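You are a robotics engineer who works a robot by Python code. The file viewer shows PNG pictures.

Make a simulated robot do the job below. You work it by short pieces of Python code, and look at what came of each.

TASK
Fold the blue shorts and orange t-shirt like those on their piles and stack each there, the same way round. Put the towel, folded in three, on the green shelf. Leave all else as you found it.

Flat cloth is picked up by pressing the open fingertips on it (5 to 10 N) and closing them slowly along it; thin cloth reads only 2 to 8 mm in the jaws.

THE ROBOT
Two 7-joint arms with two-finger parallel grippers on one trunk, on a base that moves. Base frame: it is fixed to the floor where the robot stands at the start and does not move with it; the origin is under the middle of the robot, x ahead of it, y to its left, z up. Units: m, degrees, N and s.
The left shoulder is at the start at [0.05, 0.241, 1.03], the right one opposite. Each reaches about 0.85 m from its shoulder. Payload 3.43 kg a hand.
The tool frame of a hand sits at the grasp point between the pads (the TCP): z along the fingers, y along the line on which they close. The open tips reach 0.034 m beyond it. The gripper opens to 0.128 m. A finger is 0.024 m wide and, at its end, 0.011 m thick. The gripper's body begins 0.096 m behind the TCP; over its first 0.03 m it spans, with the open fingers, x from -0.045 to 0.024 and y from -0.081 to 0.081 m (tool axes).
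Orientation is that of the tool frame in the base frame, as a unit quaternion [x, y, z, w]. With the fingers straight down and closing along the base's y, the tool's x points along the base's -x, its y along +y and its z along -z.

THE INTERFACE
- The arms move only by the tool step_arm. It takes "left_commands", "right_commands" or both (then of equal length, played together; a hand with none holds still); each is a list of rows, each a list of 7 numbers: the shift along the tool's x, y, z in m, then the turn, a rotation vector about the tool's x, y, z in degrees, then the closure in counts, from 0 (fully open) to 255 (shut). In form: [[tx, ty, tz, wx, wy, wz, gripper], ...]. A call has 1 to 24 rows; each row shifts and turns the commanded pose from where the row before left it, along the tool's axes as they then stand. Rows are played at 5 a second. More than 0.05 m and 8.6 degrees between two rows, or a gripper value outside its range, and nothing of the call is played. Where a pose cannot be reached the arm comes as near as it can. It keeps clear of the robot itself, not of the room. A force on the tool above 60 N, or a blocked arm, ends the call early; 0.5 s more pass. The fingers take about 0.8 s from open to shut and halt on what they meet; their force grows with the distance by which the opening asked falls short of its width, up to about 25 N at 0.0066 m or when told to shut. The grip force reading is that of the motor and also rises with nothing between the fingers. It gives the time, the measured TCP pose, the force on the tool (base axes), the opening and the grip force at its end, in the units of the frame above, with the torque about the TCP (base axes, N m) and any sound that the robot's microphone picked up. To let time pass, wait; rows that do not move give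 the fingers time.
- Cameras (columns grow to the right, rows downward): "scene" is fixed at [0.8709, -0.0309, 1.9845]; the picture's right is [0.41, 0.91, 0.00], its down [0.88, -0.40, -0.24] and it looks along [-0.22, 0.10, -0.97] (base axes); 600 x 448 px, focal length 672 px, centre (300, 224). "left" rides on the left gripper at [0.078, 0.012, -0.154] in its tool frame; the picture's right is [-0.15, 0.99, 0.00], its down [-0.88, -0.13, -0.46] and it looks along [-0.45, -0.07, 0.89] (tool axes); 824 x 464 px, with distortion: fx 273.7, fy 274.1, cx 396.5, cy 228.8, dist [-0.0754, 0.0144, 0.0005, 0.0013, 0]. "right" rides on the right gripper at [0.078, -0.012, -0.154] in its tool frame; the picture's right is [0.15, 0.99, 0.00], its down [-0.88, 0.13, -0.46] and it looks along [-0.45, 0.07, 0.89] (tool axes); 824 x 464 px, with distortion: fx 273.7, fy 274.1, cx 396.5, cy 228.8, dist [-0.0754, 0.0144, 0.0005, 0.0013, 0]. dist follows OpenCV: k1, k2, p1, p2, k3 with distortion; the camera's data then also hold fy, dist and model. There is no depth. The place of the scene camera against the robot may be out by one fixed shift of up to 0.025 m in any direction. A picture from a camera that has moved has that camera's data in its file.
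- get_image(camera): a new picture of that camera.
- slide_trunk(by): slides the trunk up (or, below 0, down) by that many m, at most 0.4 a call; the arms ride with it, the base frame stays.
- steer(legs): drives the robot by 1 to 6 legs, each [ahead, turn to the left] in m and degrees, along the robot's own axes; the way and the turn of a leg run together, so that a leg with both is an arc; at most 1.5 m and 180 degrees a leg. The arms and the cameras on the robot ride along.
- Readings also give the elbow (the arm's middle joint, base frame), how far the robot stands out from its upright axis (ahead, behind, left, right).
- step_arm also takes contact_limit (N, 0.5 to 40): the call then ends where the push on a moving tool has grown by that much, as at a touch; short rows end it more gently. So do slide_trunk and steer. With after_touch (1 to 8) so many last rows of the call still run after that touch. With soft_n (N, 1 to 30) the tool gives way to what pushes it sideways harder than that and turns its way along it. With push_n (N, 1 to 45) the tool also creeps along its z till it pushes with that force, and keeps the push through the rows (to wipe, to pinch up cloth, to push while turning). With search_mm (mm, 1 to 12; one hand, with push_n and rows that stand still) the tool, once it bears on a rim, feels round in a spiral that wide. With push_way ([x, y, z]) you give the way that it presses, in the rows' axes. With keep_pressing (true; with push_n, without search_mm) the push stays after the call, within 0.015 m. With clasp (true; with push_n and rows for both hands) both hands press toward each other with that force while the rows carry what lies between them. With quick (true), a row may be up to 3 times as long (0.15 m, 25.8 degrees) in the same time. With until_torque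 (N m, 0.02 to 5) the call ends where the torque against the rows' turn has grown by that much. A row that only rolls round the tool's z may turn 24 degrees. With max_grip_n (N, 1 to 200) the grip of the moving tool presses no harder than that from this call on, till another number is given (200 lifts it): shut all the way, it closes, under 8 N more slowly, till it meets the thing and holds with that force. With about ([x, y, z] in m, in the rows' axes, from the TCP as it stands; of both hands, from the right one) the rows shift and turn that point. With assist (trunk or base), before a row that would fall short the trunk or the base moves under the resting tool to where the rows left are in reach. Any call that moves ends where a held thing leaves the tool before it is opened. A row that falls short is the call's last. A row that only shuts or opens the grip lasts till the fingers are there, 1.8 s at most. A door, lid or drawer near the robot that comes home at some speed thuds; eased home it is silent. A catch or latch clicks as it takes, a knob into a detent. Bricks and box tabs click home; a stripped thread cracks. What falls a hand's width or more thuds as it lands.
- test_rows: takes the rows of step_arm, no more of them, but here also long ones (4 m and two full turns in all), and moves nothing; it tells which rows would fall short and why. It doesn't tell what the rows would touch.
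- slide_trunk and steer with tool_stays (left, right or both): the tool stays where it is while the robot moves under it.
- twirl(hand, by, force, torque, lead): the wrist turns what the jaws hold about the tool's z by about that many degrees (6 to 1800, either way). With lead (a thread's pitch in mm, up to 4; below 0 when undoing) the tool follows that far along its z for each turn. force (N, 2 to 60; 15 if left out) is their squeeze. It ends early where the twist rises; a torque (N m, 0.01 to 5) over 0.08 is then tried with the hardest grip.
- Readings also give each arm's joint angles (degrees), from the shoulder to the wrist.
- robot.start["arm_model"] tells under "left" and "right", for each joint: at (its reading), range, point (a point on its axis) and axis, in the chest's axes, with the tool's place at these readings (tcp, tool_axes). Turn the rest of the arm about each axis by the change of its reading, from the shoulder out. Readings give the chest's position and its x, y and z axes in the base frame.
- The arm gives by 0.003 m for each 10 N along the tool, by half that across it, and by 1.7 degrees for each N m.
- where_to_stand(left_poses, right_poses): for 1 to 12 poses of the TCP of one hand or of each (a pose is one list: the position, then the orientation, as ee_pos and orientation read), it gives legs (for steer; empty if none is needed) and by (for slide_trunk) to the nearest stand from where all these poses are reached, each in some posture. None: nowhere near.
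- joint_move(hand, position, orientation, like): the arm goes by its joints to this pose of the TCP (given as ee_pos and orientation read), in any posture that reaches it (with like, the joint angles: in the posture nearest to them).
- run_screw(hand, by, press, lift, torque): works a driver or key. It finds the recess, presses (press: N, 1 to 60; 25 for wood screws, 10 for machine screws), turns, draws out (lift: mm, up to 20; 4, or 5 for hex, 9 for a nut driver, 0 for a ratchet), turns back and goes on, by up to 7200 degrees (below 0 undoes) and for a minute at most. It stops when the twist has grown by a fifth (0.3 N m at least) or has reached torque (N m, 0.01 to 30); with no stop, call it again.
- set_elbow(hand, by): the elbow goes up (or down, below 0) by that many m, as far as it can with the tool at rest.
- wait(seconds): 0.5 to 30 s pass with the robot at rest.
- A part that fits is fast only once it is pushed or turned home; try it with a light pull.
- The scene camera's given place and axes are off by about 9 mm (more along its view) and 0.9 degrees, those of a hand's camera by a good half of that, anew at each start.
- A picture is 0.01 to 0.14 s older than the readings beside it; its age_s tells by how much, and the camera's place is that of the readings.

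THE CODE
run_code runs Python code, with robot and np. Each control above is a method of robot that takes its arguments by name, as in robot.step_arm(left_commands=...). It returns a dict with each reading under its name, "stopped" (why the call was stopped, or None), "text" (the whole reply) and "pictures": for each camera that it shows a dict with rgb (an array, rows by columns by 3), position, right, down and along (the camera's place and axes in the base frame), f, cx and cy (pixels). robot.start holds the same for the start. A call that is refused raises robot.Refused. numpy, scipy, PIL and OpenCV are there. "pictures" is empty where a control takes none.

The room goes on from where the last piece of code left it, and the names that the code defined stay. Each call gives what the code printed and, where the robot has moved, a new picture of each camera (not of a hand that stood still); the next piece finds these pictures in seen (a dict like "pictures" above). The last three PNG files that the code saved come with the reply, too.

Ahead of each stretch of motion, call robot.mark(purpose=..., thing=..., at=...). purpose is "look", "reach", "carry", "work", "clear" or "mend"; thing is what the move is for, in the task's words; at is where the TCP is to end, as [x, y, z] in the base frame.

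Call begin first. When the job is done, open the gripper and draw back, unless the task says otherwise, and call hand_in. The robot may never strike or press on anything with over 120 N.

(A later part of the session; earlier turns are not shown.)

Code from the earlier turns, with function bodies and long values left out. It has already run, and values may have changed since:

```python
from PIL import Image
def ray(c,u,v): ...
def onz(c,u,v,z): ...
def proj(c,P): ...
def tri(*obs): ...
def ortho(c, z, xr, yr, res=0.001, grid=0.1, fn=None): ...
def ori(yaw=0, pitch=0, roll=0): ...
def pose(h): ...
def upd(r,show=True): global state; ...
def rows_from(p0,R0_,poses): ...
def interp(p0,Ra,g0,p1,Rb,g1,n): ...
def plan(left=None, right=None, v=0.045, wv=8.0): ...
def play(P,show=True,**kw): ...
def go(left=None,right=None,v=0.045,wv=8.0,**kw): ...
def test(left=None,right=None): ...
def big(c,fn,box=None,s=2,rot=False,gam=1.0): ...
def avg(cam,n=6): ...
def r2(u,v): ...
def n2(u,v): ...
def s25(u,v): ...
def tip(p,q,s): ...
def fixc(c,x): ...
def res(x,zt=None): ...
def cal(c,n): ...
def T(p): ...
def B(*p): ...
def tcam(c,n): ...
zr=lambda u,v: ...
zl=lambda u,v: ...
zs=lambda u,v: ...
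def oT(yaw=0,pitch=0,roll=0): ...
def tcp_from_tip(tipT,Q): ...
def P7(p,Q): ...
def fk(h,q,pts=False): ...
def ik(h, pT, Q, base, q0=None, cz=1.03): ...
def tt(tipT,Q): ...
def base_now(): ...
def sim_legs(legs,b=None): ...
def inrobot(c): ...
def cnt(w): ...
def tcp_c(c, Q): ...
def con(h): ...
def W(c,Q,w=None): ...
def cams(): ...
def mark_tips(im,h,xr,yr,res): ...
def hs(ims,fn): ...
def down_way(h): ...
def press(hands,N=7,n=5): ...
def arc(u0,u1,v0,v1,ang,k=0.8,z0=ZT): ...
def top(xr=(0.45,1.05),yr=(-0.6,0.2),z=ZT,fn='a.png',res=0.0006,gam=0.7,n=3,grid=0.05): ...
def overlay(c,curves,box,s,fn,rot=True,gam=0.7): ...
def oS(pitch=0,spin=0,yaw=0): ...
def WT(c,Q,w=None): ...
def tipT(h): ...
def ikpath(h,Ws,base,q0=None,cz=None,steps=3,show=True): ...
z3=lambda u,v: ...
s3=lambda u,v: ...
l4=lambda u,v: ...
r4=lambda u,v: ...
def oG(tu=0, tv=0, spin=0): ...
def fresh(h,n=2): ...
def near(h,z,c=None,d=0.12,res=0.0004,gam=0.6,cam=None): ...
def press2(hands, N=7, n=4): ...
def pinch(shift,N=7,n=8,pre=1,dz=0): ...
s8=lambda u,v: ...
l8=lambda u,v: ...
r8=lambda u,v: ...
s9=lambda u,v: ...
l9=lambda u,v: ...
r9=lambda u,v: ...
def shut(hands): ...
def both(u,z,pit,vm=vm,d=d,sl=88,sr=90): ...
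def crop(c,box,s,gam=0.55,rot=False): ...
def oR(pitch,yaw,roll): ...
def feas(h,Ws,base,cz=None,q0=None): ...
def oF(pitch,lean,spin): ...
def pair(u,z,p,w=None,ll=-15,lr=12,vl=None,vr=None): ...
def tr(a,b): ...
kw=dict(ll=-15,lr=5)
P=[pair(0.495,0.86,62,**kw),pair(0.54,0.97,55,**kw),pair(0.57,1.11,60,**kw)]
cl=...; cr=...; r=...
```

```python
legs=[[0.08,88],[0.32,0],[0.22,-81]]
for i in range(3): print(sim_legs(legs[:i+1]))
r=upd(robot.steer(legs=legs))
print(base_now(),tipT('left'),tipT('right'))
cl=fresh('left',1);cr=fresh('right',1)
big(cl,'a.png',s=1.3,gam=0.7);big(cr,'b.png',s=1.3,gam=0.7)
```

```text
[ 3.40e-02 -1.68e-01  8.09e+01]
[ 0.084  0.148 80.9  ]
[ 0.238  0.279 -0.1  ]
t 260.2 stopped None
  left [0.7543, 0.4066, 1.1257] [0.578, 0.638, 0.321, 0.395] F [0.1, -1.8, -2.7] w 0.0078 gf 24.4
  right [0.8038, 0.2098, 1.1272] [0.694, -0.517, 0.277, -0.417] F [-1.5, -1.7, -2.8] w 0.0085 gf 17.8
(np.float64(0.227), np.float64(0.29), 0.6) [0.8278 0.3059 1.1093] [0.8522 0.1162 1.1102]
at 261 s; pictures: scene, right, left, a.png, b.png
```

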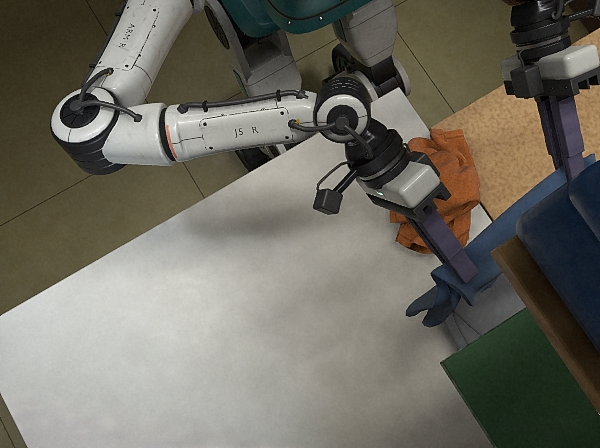

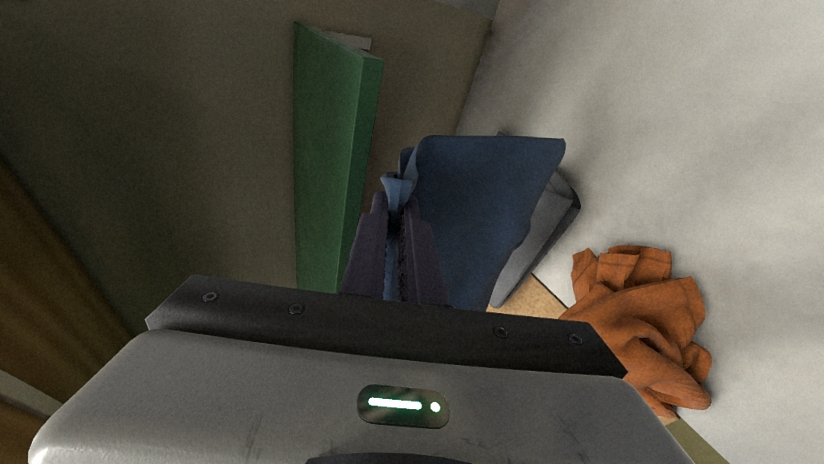

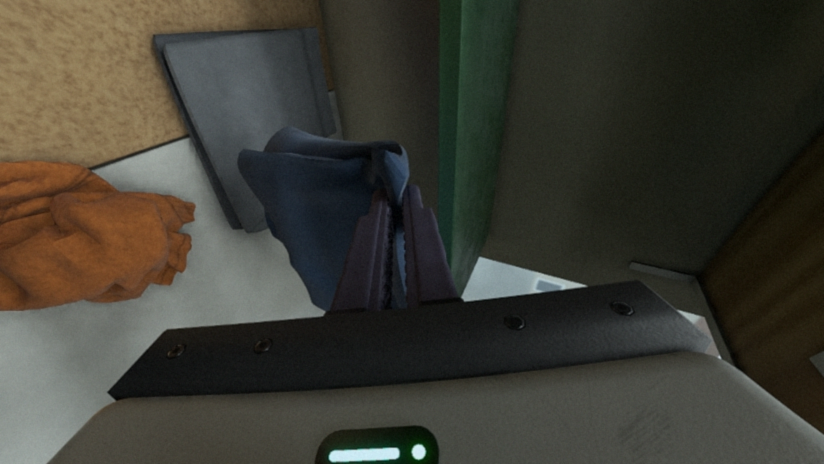

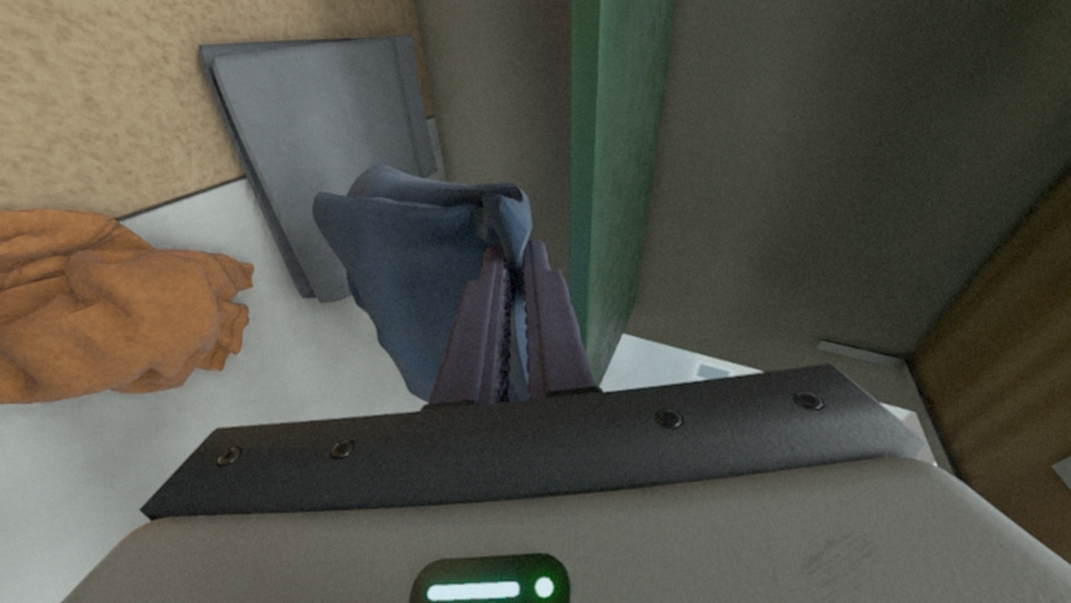

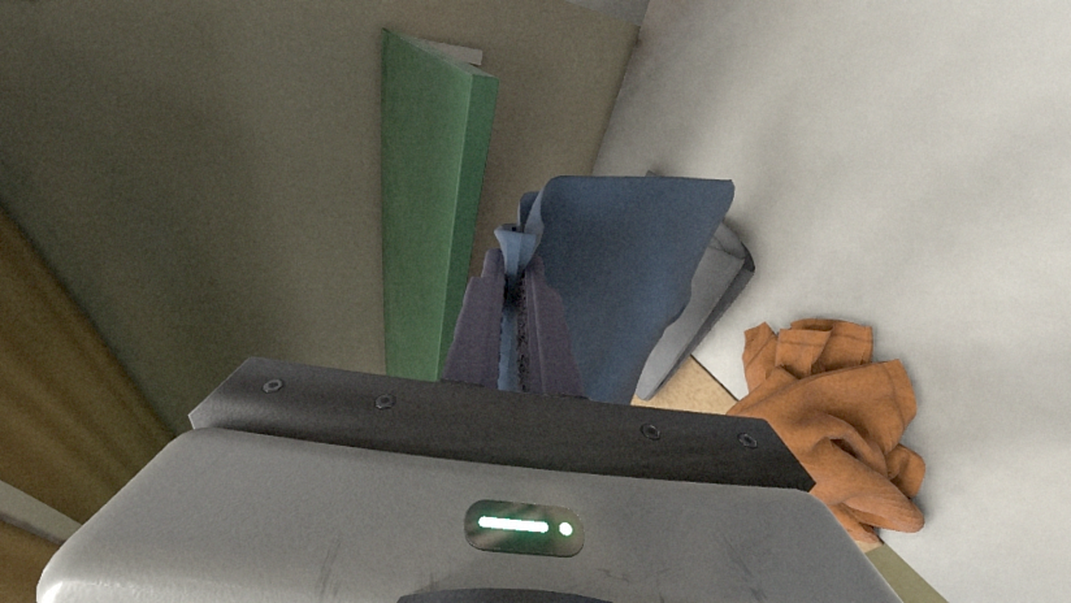

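```python
im=ortho(cl,0.79,(0.75,1.2),(0.05,0.5),res=0.0006,grid=0.05);Image.fromarray((255*(im/255.)**0.6).astype(np.uint8)).save('a.png')
cs=tcam(avg('scene',1),'scene')
big(cs,'b.png',box=(380,130,600,400),s=4,gam=0.6)
# shelf front edge check
for P_ in ([0.922,0.027,1.115],[0.922,0.027,1.097],[1.165,0.027,1.115]): print(proj(cr,np.array(P_))*1.3)
print(onz(cl,315/1.3,195/1.3,0.93),onz(cl,380/1.3,165/1.3,0.88))
print(cl['position'],cr['position'])
```

```text
[471.93114447  77.85157497]
[499.4944518   82.18047386]
[383.89745789  32.84636604]
[0.83073557 0.330442   0.93      ] [0.94064475 0.31825167 0.88      ]
[0.68090617 0.40955565 1.19446561] [ 7.05964094e-01 -1.19345788e-05  1.20862193e+00]
at 264 s; pictures: a.png, b.png
```

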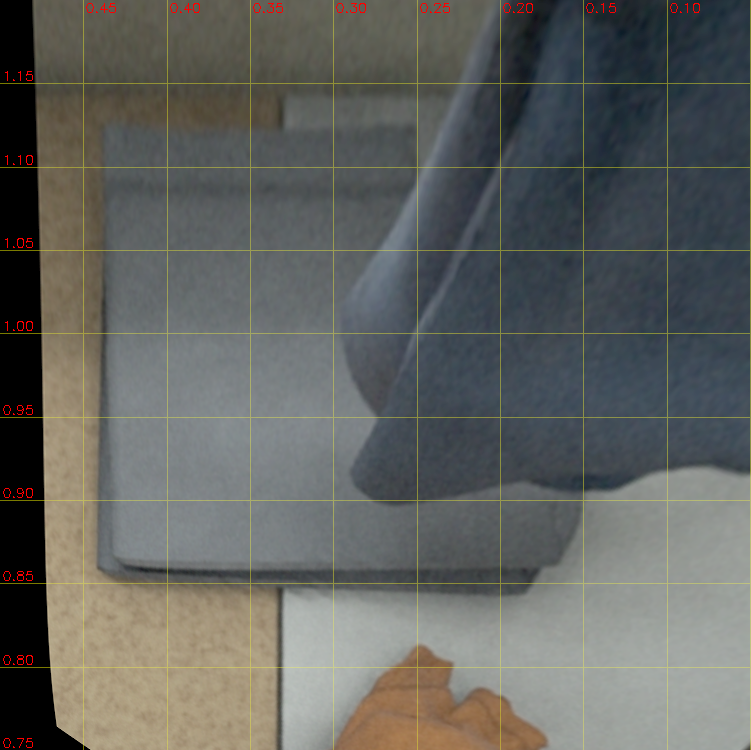

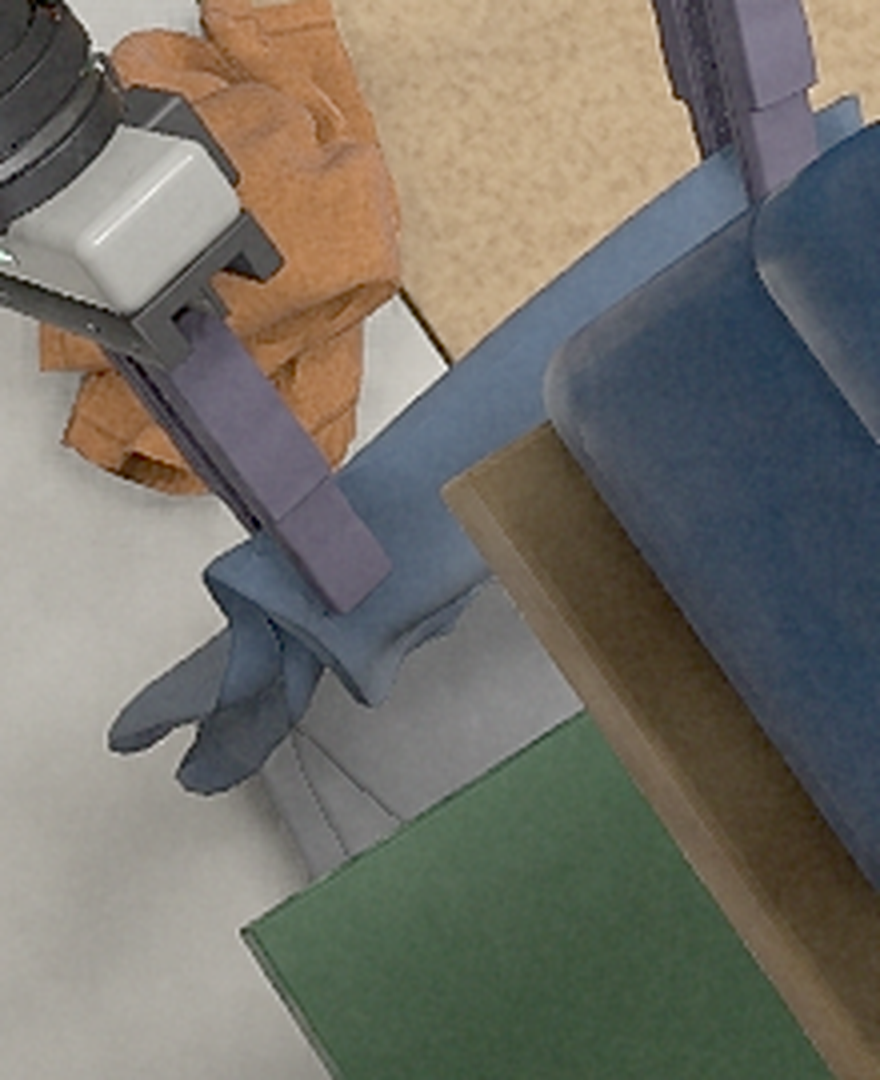

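```python
vL,vR=0.398,0.207
P=[pair(0.845,1.055,85,**kw),pair(0.90,1.028,103,**kw),pair(1.085,1.022,104,**kw)]
r=test([p[0] for p in P],[p[1] for p in P])
if 'every row is in reach' in r['text']:
    r=go([p[0] for p in P],[p[1] for p in P],v=[0.025,0.02,0.018],wv=6)
    print(tipT('left'),tipT('right'))
    cl=fresh('left',1);cr=fresh('right',1)
    big(cl,'a.png',s=1.3,gam=0.6);big(cr,'b.png',s=1.3,gam=0.6)
```

```text
every row is in reach
t 273.2 stopped None
  left [0.9947, 0.5335, 1.0145] [0.481, 0.392, 0.531, 0.577] F [-0.3, -1.5, -3.6] w 0.0078 gf 24.1
  right [1.0181, 0.3318, 1.0138] [-0.485, 0.383, -0.499, 0.607] F [-0.9, -2.7, -0.1] w 0.0082 gf 17.3
[1.0845 0.3989 1.0223] [1.084  0.2075 1.0218]
at 274 s; pictures: scene, right, left, a.png, b.png
```

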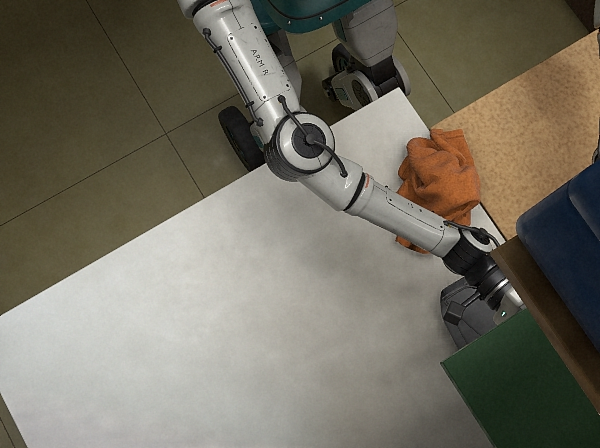

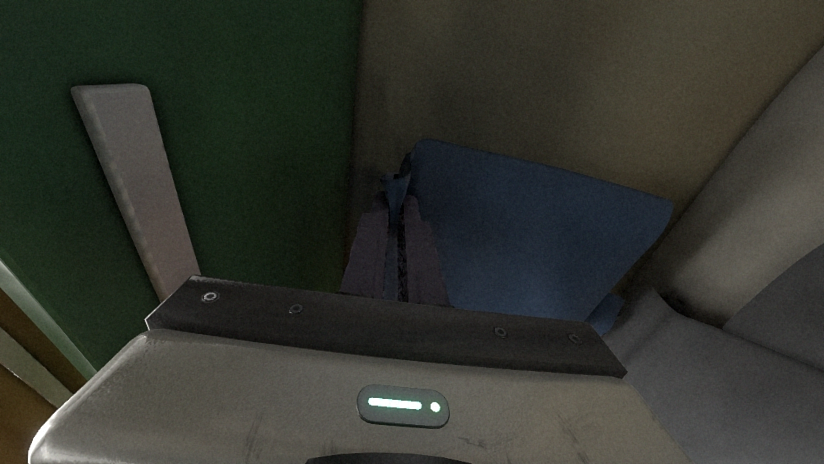

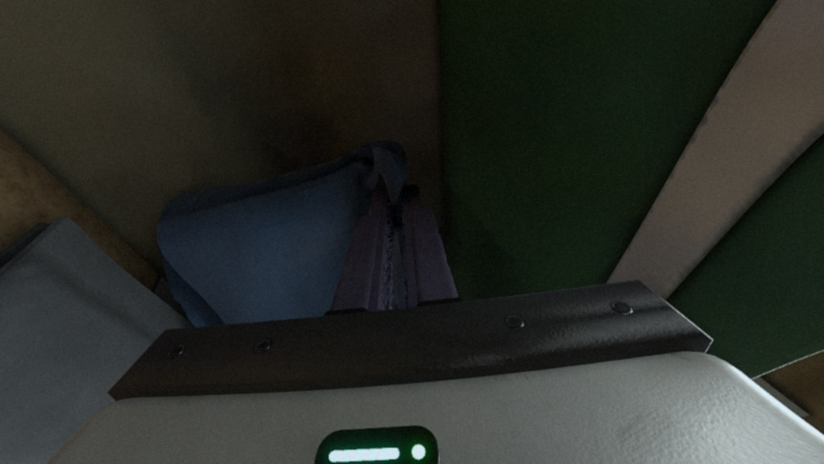

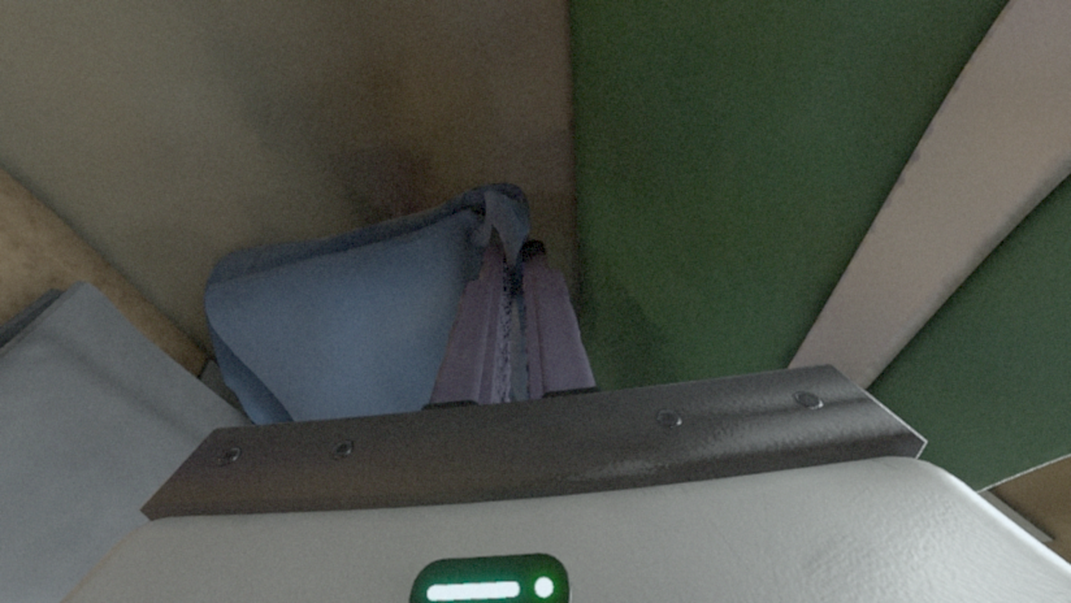

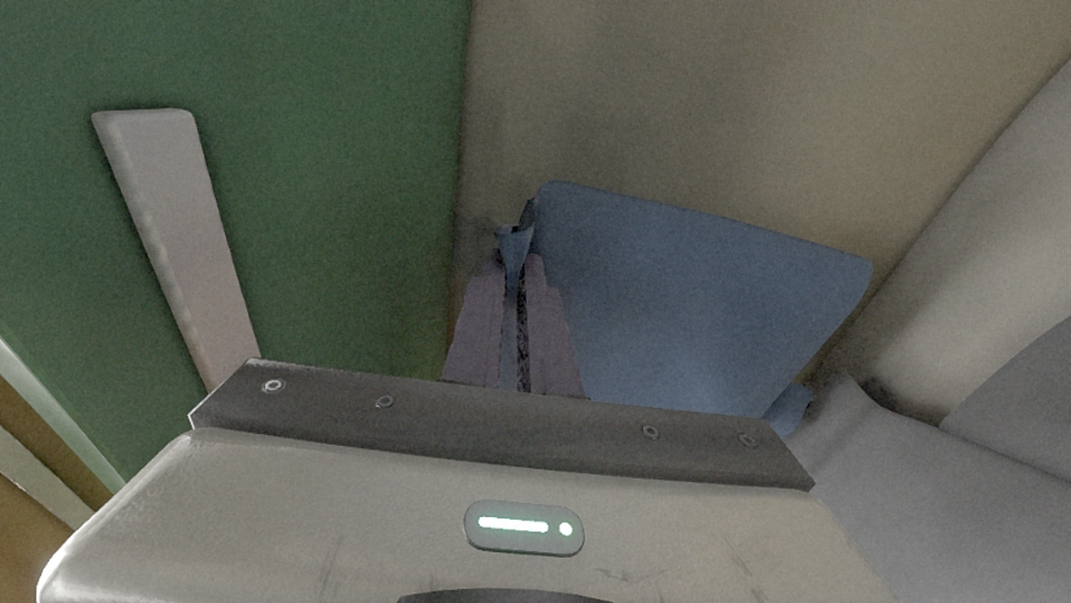

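```python
def onv(c,px,py,v):
    o,d=ray(c,px,py);return (o+d*(v-o[1])/d[1]).round(3)
def onu(c,px,py,u):
    o,d=ray(c,px,py);return (o+d*(u-o[0])/d[0]).round(3)
for v in(0.24,0.25,0.26): print(onv(cr,808/1.3,398/1.3,v))
for u in(1.09,1.11,1.13): print(onu(cr,808/1.3,398/1.3,u),onu(cl,215/1.3,262/1.3,u),onu(cl,208/1.3,295/1.3,u),onu(cr,868/1.3,262/1.3,u))
print(onz(cr,848/1.3,376/1.3,0.787),onz(cl,80/1.3,283/1.3,0.787))
```

```text
[1.086 0.24  0.826]
[1.101 0.25  0.814]
[1.115 0.26  0.802]
[1.09  0.243 0.823] [1.09  0.448 0.882] [1.09  0.433 0.868] [1.09  0.154 0.843]
[1.11  0.257 0.806] [1.11  0.439 0.868] [1.11  0.422 0.852] [1.11  0.159 0.828]
[1.13  0.271 0.789] [1.13  0.431 0.854] [1.13  0.412 0.837] [1.13  0.164 0.813]
[1.11799581 0.23641379 0.787     ] [1.12685354 0.44216291 0.787     ]
at 274 s; pictures: none, as the robot has not moved
```

```python
P=[pair(1.09,0.995,100,**kw),pair(1.045,0.955,90,**kw),pair(0.985,0.90,68,**kw)]
r=test([p[0] for p in P],[p[1] for p in P])
if 'every row is in reach' in r['text']:
    r=go([p[0] for p in P],[p[1] for p in P],v=0.012,wv=4)
    print(tipT('left'),tipT('right'))
    cl=fresh('left',2);cr=fresh('right',2)
    big(cl,'a.png',s=1.3,gam=0.6);big(cr,'b.png',s=1.3,gam=0.6)
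```

```text
every row is in reach
t 280.2 stopped None
  left [0.8987, 0.5216, 0.9118] [0.6, 0.564, 0.348, 0.449] F [0.3, -1.9, -2.1] w 0.0075 gf 23.2
  right [0.9218, 0.319, 0.9123] [0.634, -0.528, 0.347, -0.446] F [-0.3, -3.8, -0.2] w 0.0082 gf 17.0
[0.9864 0.3987 0.8997] [0.9855 0.2065 0.9   ]
at 281 s; pictures: scene, right, left, a.png, b.png
```

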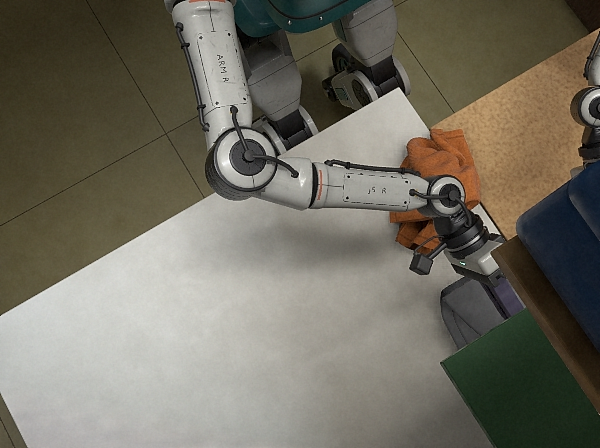

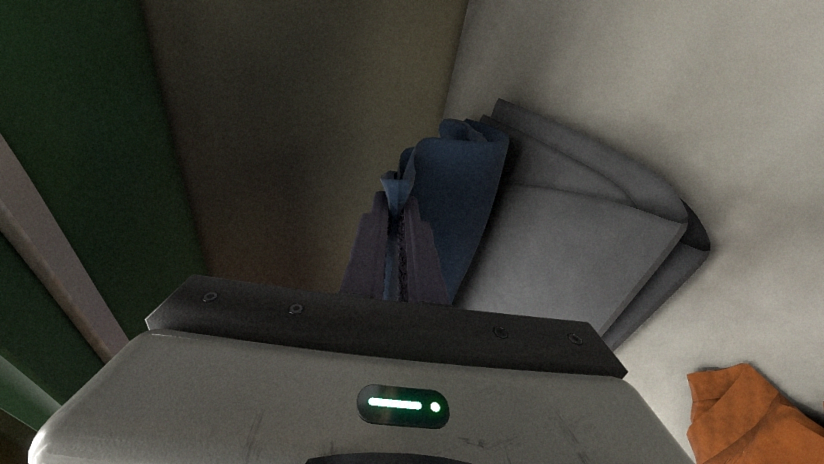

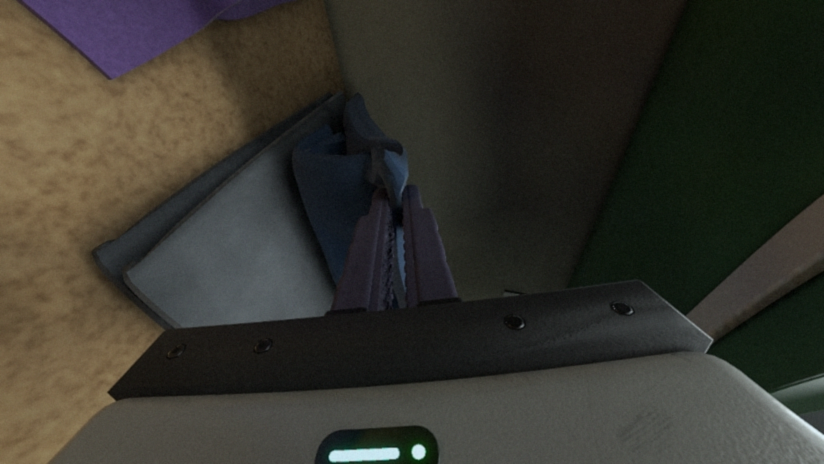

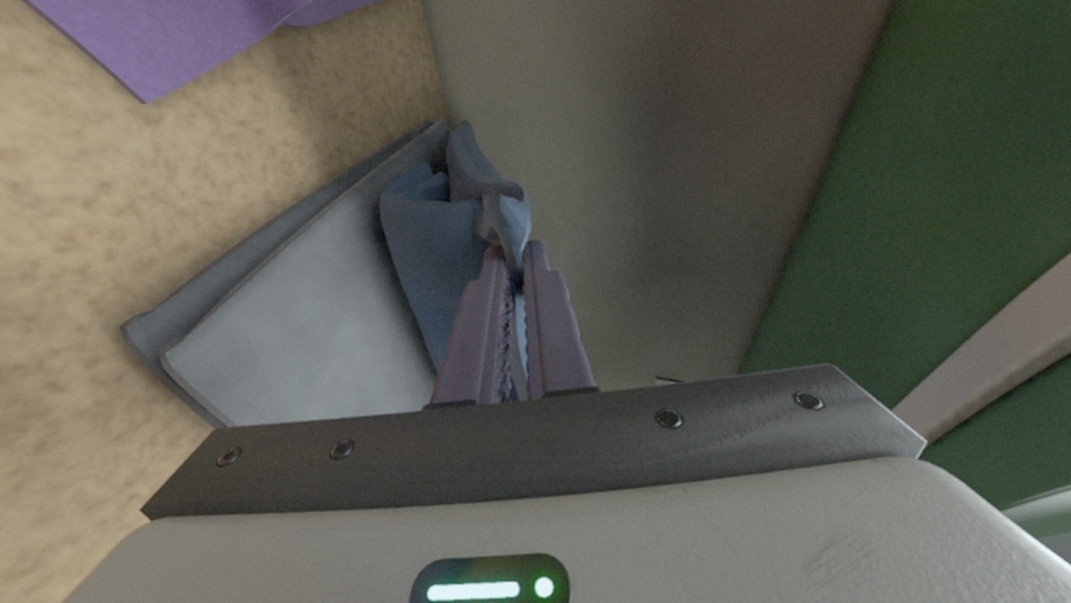

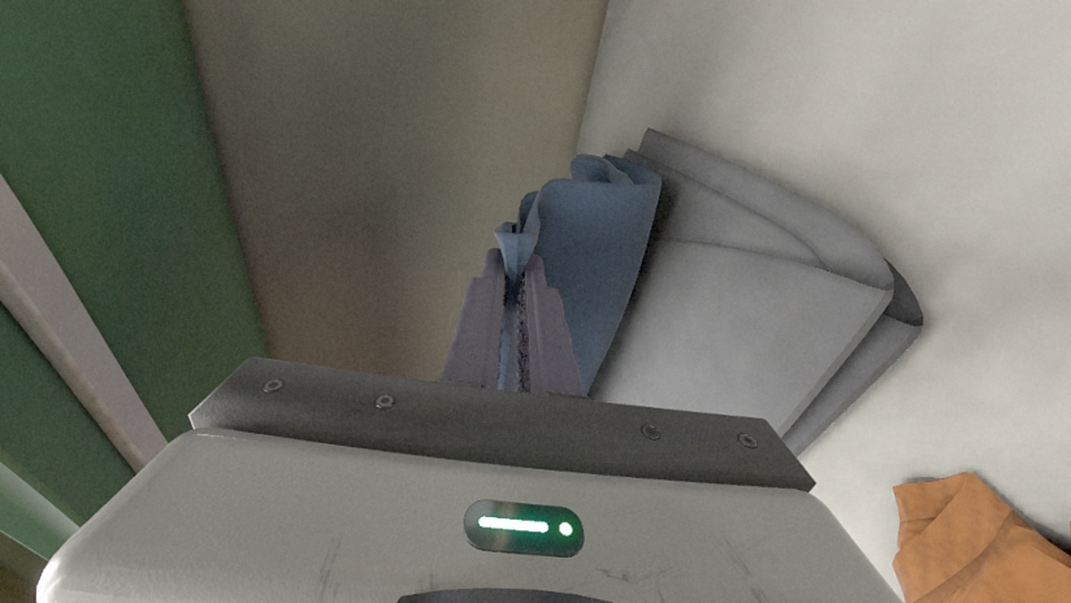

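```python
P=[pair(0.935,0.852,52,**kw),pair(0.897,0.822,42,**kw)]
r=test([p[0] for p in P],[p[1] for p in P])
if 'every row is in reach' in r['text']:
    r=go([p[0] for p in P],[p[1] for p in P],v=0.012,wv=4)
    print(tipT('left'),tipT('right'))
    cl=fresh('left',3);cr=fresh('right',3)
    big(cl,'a.png',s=1.3,gam=0.6);big(cr,'b.png',s=1.3,gam=0.6)
```

```text
every row is in reach
t 287.6 stopped None
  left [0.8183, 0.51, 0.8467] [0.647, 0.665, 0.183, 0.325] F [0.7, -0.9, -0.8] w 0.0075 gf 23.1
  right [0.8427, 0.3094, 0.8475] [0.711, -0.606, 0.204, -0.292] F [-1.5, -1.4, -1.0] w 0.0082 gf 17.4
[0.8965 0.3971 0.8222] [0.8967 0.2068 0.8221]
at 288 s; pictures: scene, right, left, a.png, b.png
```

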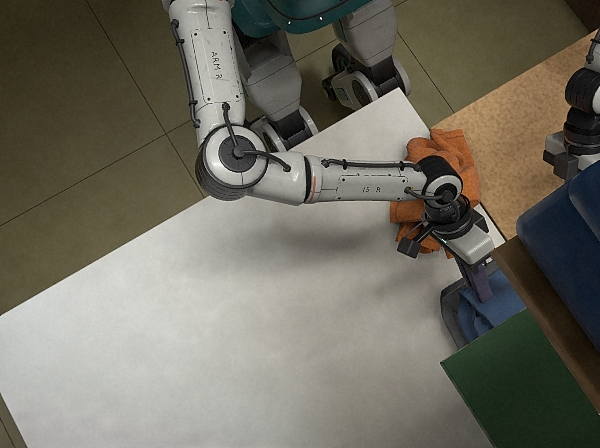

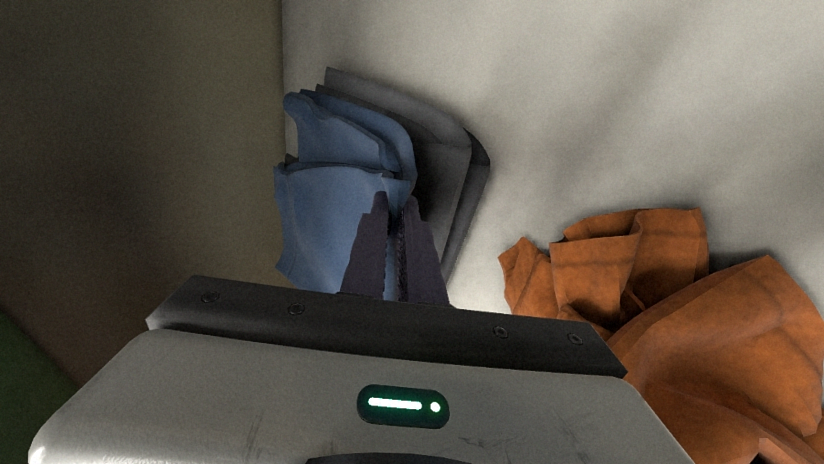

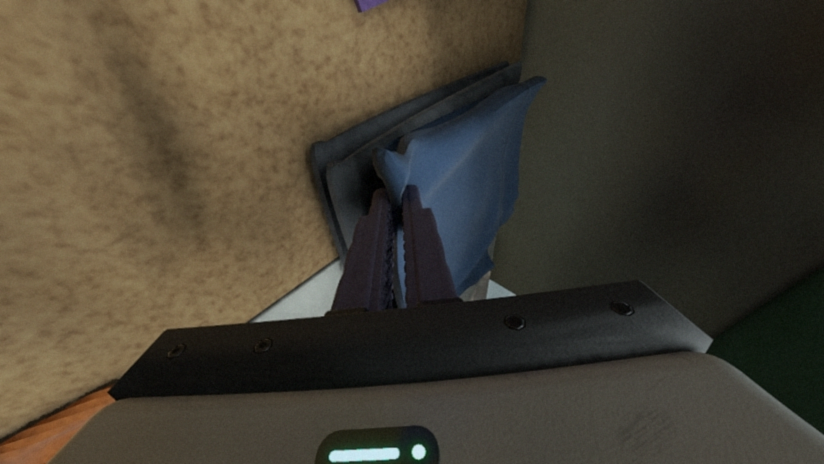

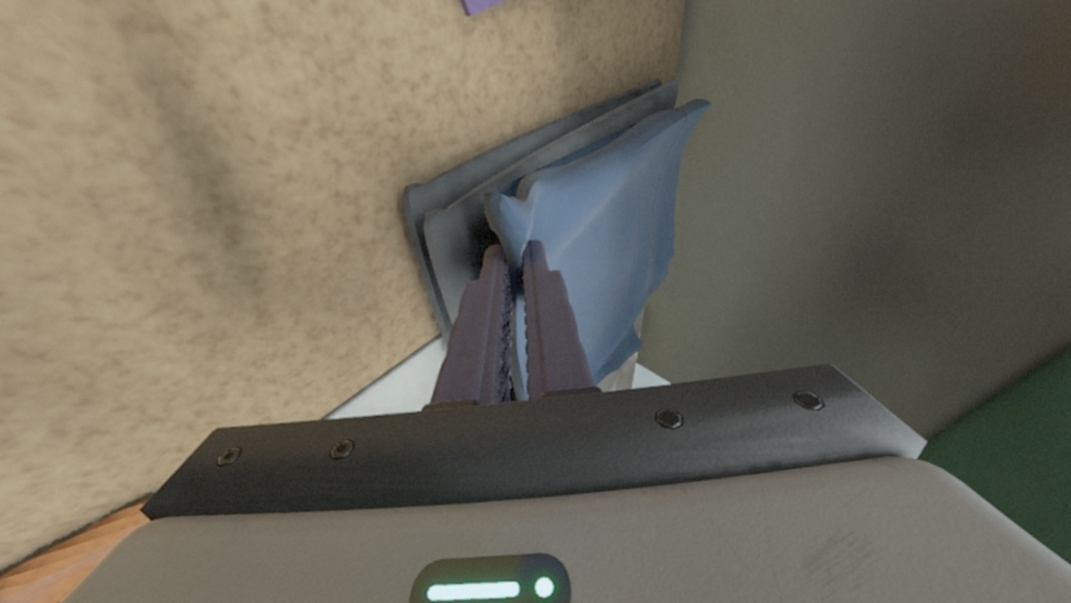

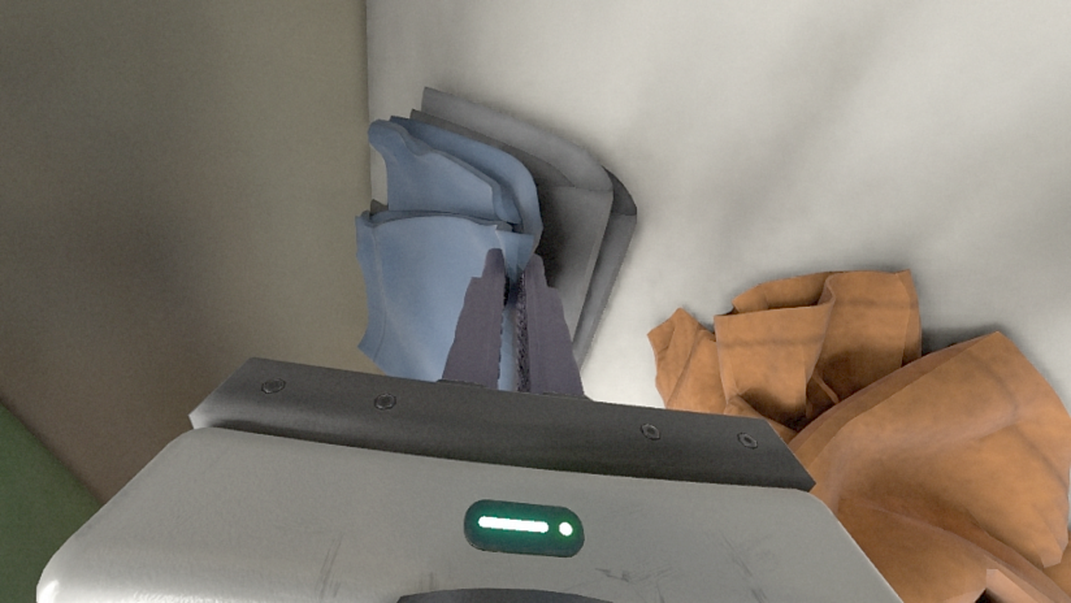

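```python
P=[pair(0.886,0.813,42,**kw)]
P2=[pair(0.882,0.818,42,0.028,**kw),pair(0.845,0.835,40,0.035,**kw),pair(0.82,0.95,25,0.06,**kw)]
r=test([p[0] for p in P+P2],[p[1] for p in P+P2])
if 'every row is in reach' in r['text']:
    r=go([p[0] for p in P],[p[1] for p in P],v=0.008,wv=4,show=False)
    robot.mark(purpose='clear',thing='blue shorts',at=list(map(float,B(0.81,0.30,0.98))))
    r=go([p[0] for p in P2],[p[1] for p in P2],v=[0.002,0.012,0.035],wv=8)
    print(tipT('left'),tipT('right'))
    cl=fresh('left',4);cr=fresh('right',4)
    ims=[(255*(ortho(c,0.805,(0.8,1.2),(0.08,0.5),res=0.0006,grid=0.05)/255.)**0.6).astype(np.uint8) for c in(cl,cr)]
    hs(ims,'a.png')
```

```text
every row is in reach
t 291.4 stopped None
  left [0.7491, 0.502, 0.9794] [0.662, 0.707, 0.076, 0.237] F [0.2, 0.0, -2.4] w 0.0609 gf 0.0
  right [0.7752, 0.301, 0.9804] [0.737, -0.639, 0.108, -0.192] F [-2.2, 0.0, -1.6] w 0.0602 gf 0.0
[0.8188 0.3976 0.9496] [0.8205 0.2069 0.9497]
at 291 s; pictures: scene, right, left, a.png
```

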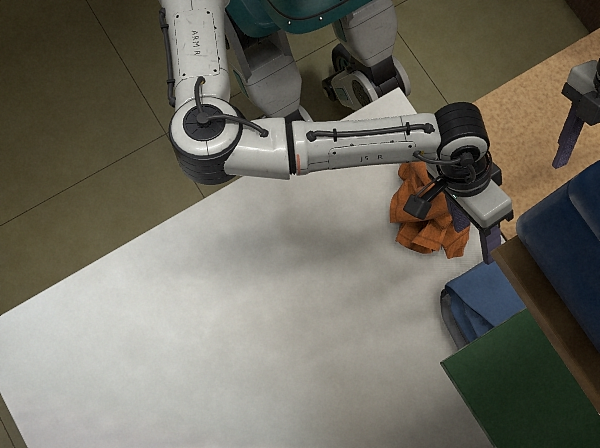

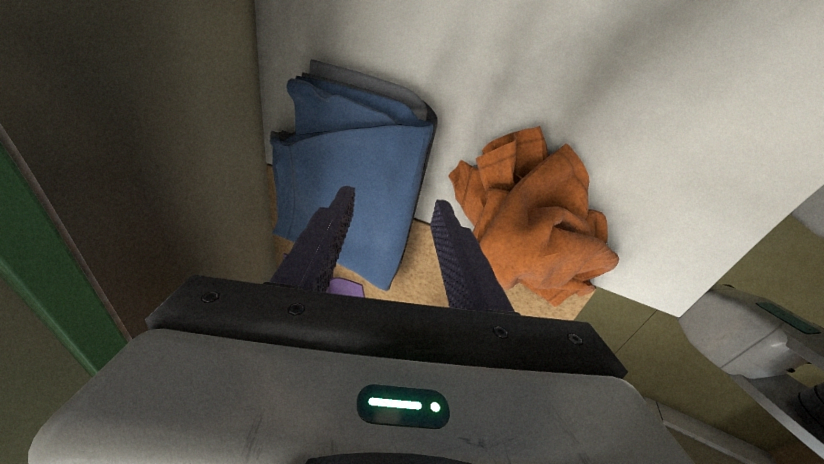

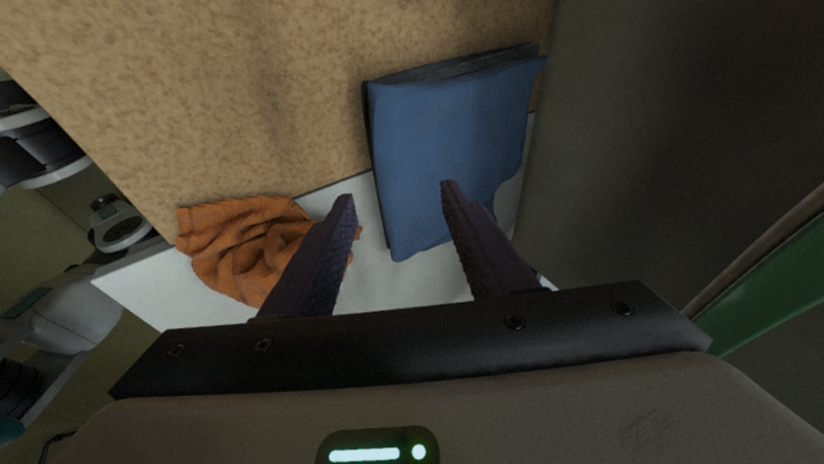

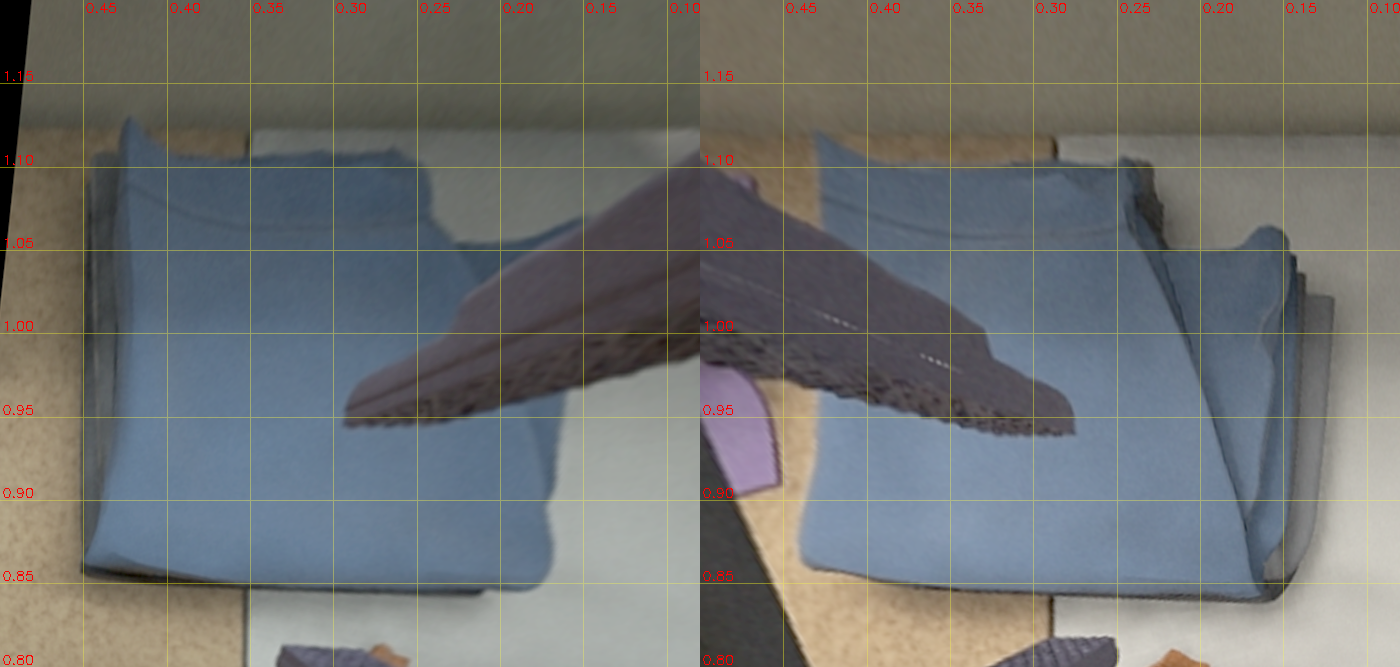

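```python
L1=WT([0.76,0.70,0.93],oF(12,30,-90),0.11);L2=WT([0.78,0.89,0.93],oF(10,25,-90),0.128)
r=test([L1,L2])
if 'every row is in reach' in r['text']:
    robot.mark(purpose='look',thing='t-shirt pile',at=list(map(float,L2[0])))
    r=go([L1]);red1=fresh('left',6)
    r=go([L2]);red2=fresh('left',8)
    big(red1,'a.png',s=1.6,gam=0.6);big(red2,'b.png',s=1.6,gam=0.6)
    im=ortho(red2,0.80,(0.6,1.0),(0.78,1.18),res=0.0004,grid=0.05);Image.fromarray((255*(im/255.)**0.55).astype(np.uint8)).save('c.png')
```

```text
every row is in reach
t 293.4 stopped None
  left [0.6646, 0.7703, 0.9596] [0.616, 0.737, 0.248, -0.128] F [0.1, 0.8, -1.6] w 0.1098 gf 0.1
  right [0.7753, 0.3007, 0.98] [0.737, -0.639, 0.109, -0.192] F [-1.2, -0.8, 0.7] w 0.0602 gf 0.0
t 294.9 stopped None
  left [0.6618, 0.9646, 0.9592] [0.632, 0.74, 0.206, -0.105] F [-0.4, -0.2, -1.3] w 0.1278 gf 0.0
  right [0.7753, 0.3007, 0.98] [0.737, -0.639, 0.109, -0.192] F [-1.0, 1.1, 1.1] w 0.0602 gf 0.0
at 295 s; pictures: scene, left, a.png, b.png, c.png
```

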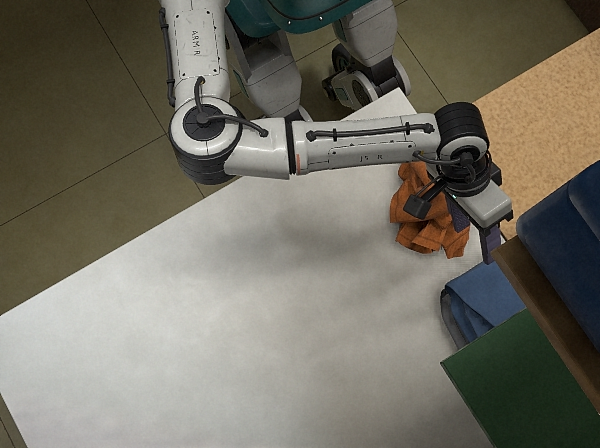

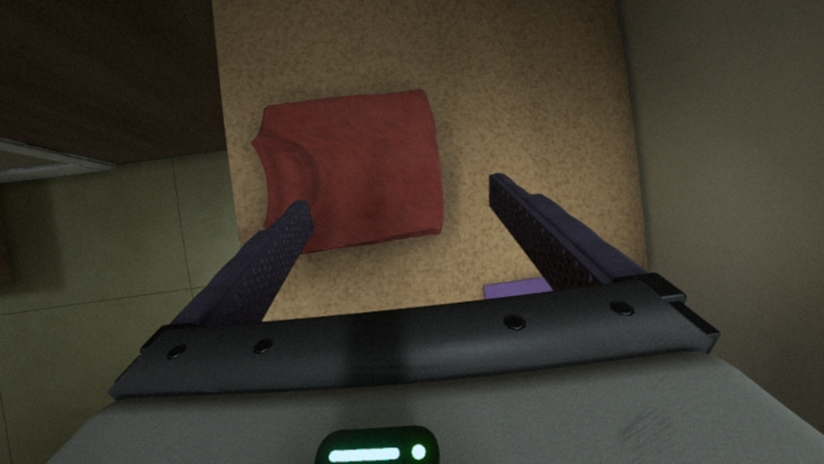

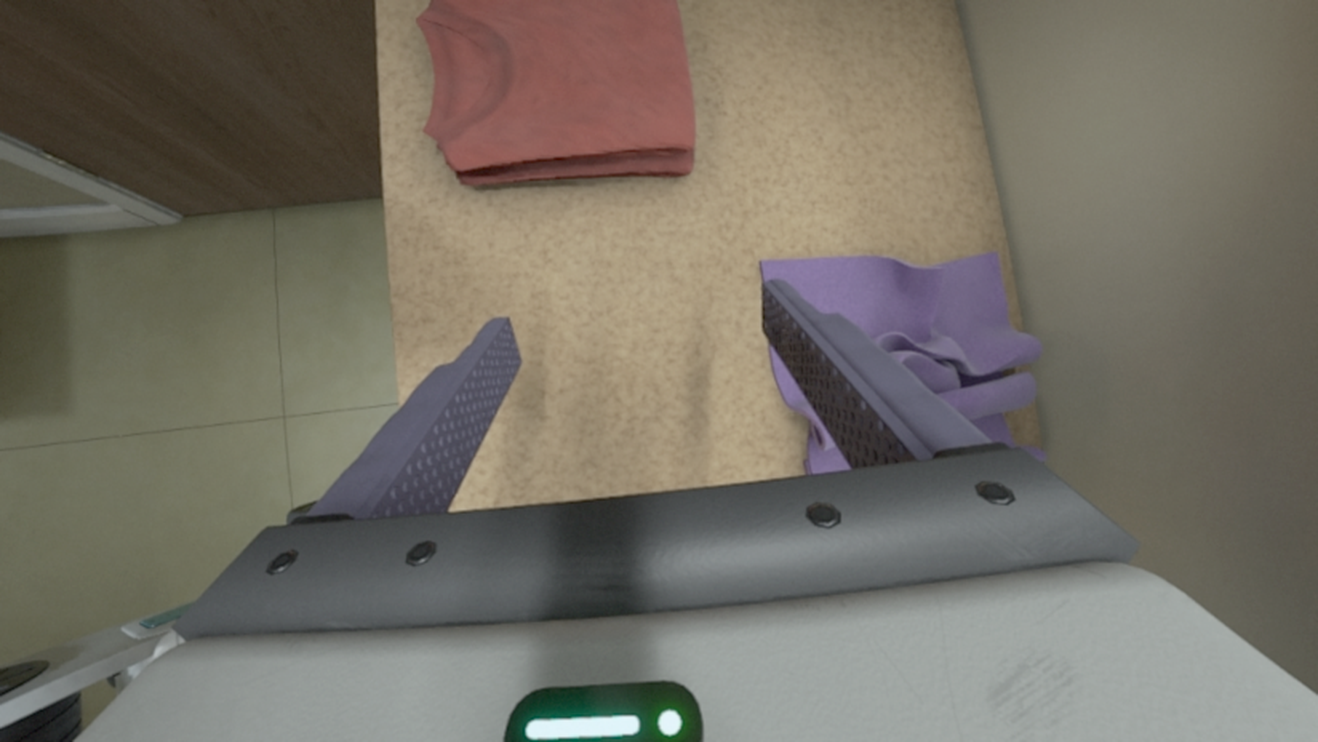

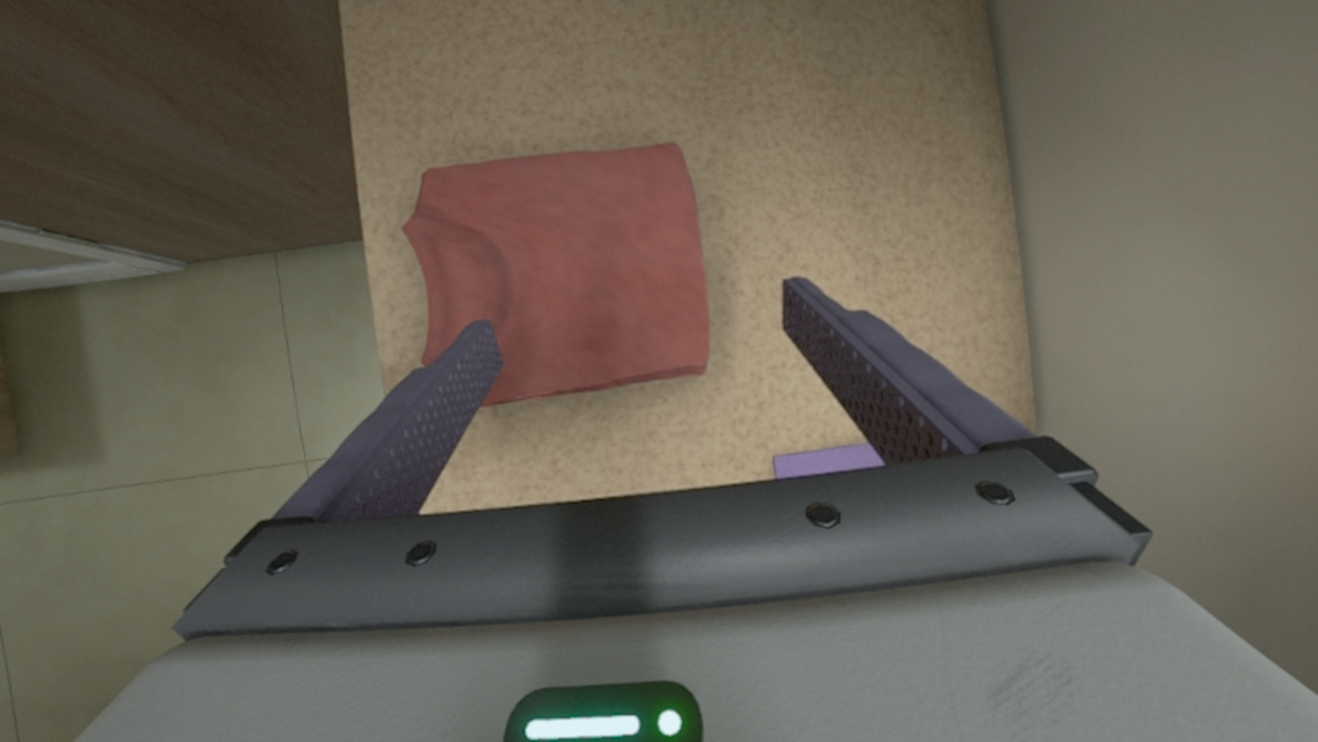

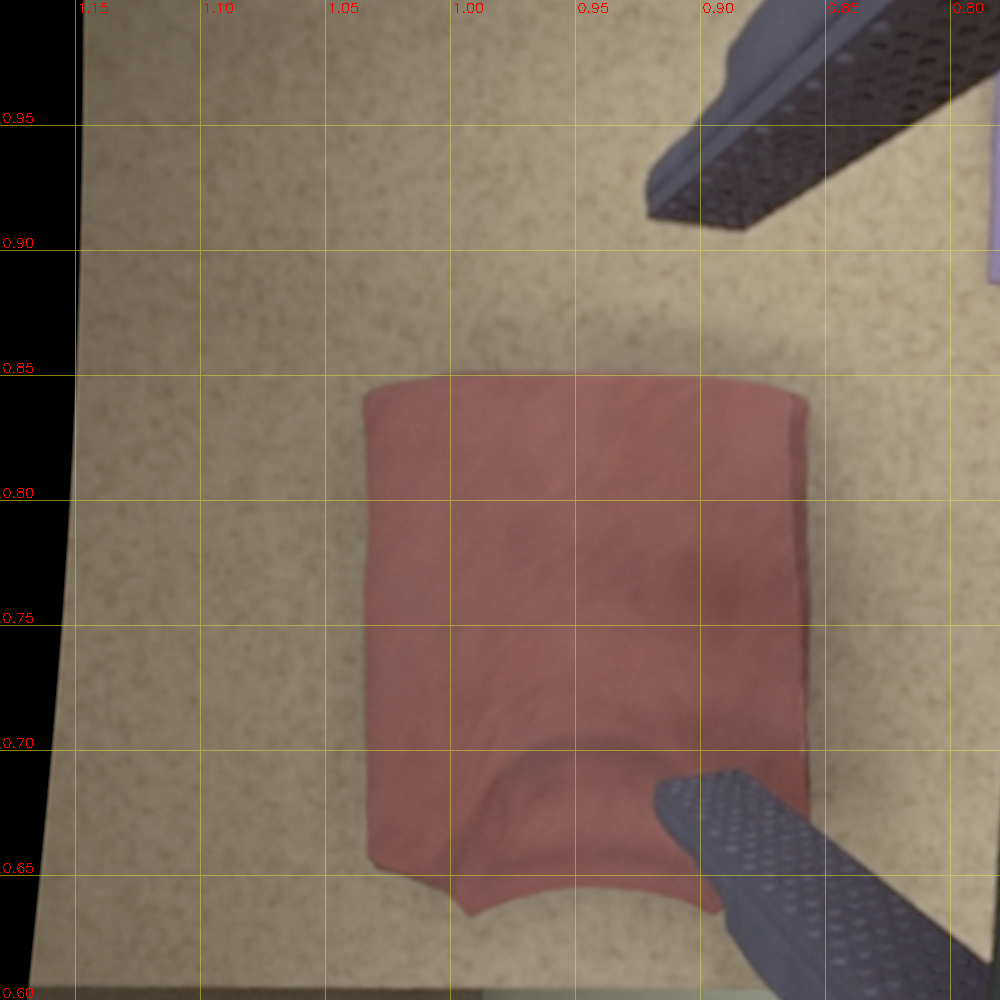

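```python
big(red1,'a.png',box=(240,0,460,130),s=6,gam=0.5)
def t2(a,b): return tri((red1,a[0]/1.6,a[1]/1.6),(red2,b[0]/1.6,b[1]/1.6))
print('collar L',t2((417,18),(403,229)));print('collar R',t2((424,131),(422,362)))
print('far right top',t2((693,150),(708,367)),'far right bottom',t2((691,174),(705,374)))
print('towel corner',t2((760,262),(774,456)))
big(red2,'b.png',box=(230,70,470,270),s=5,gam=0.5)
```

```text
collar L (array([0.6326, 0.9928, 0.7944]), [0.0002, 0.0002])
collar R (array([0.6324, 0.894 , 0.7921]), [0.0001, 0.0001])
far right top (array([0.8441, 0.8612, 0.7983]), [0.0006, 0.0006]) far right bottom (array([0.8483, 0.8541, 0.7718]), [0.0004, 0.0004])
towel corner (array([0.9035, 0.7732, 0.7623]), [0.0002, 0.0002])
at 295 s; pictures: a.png, b.png
```

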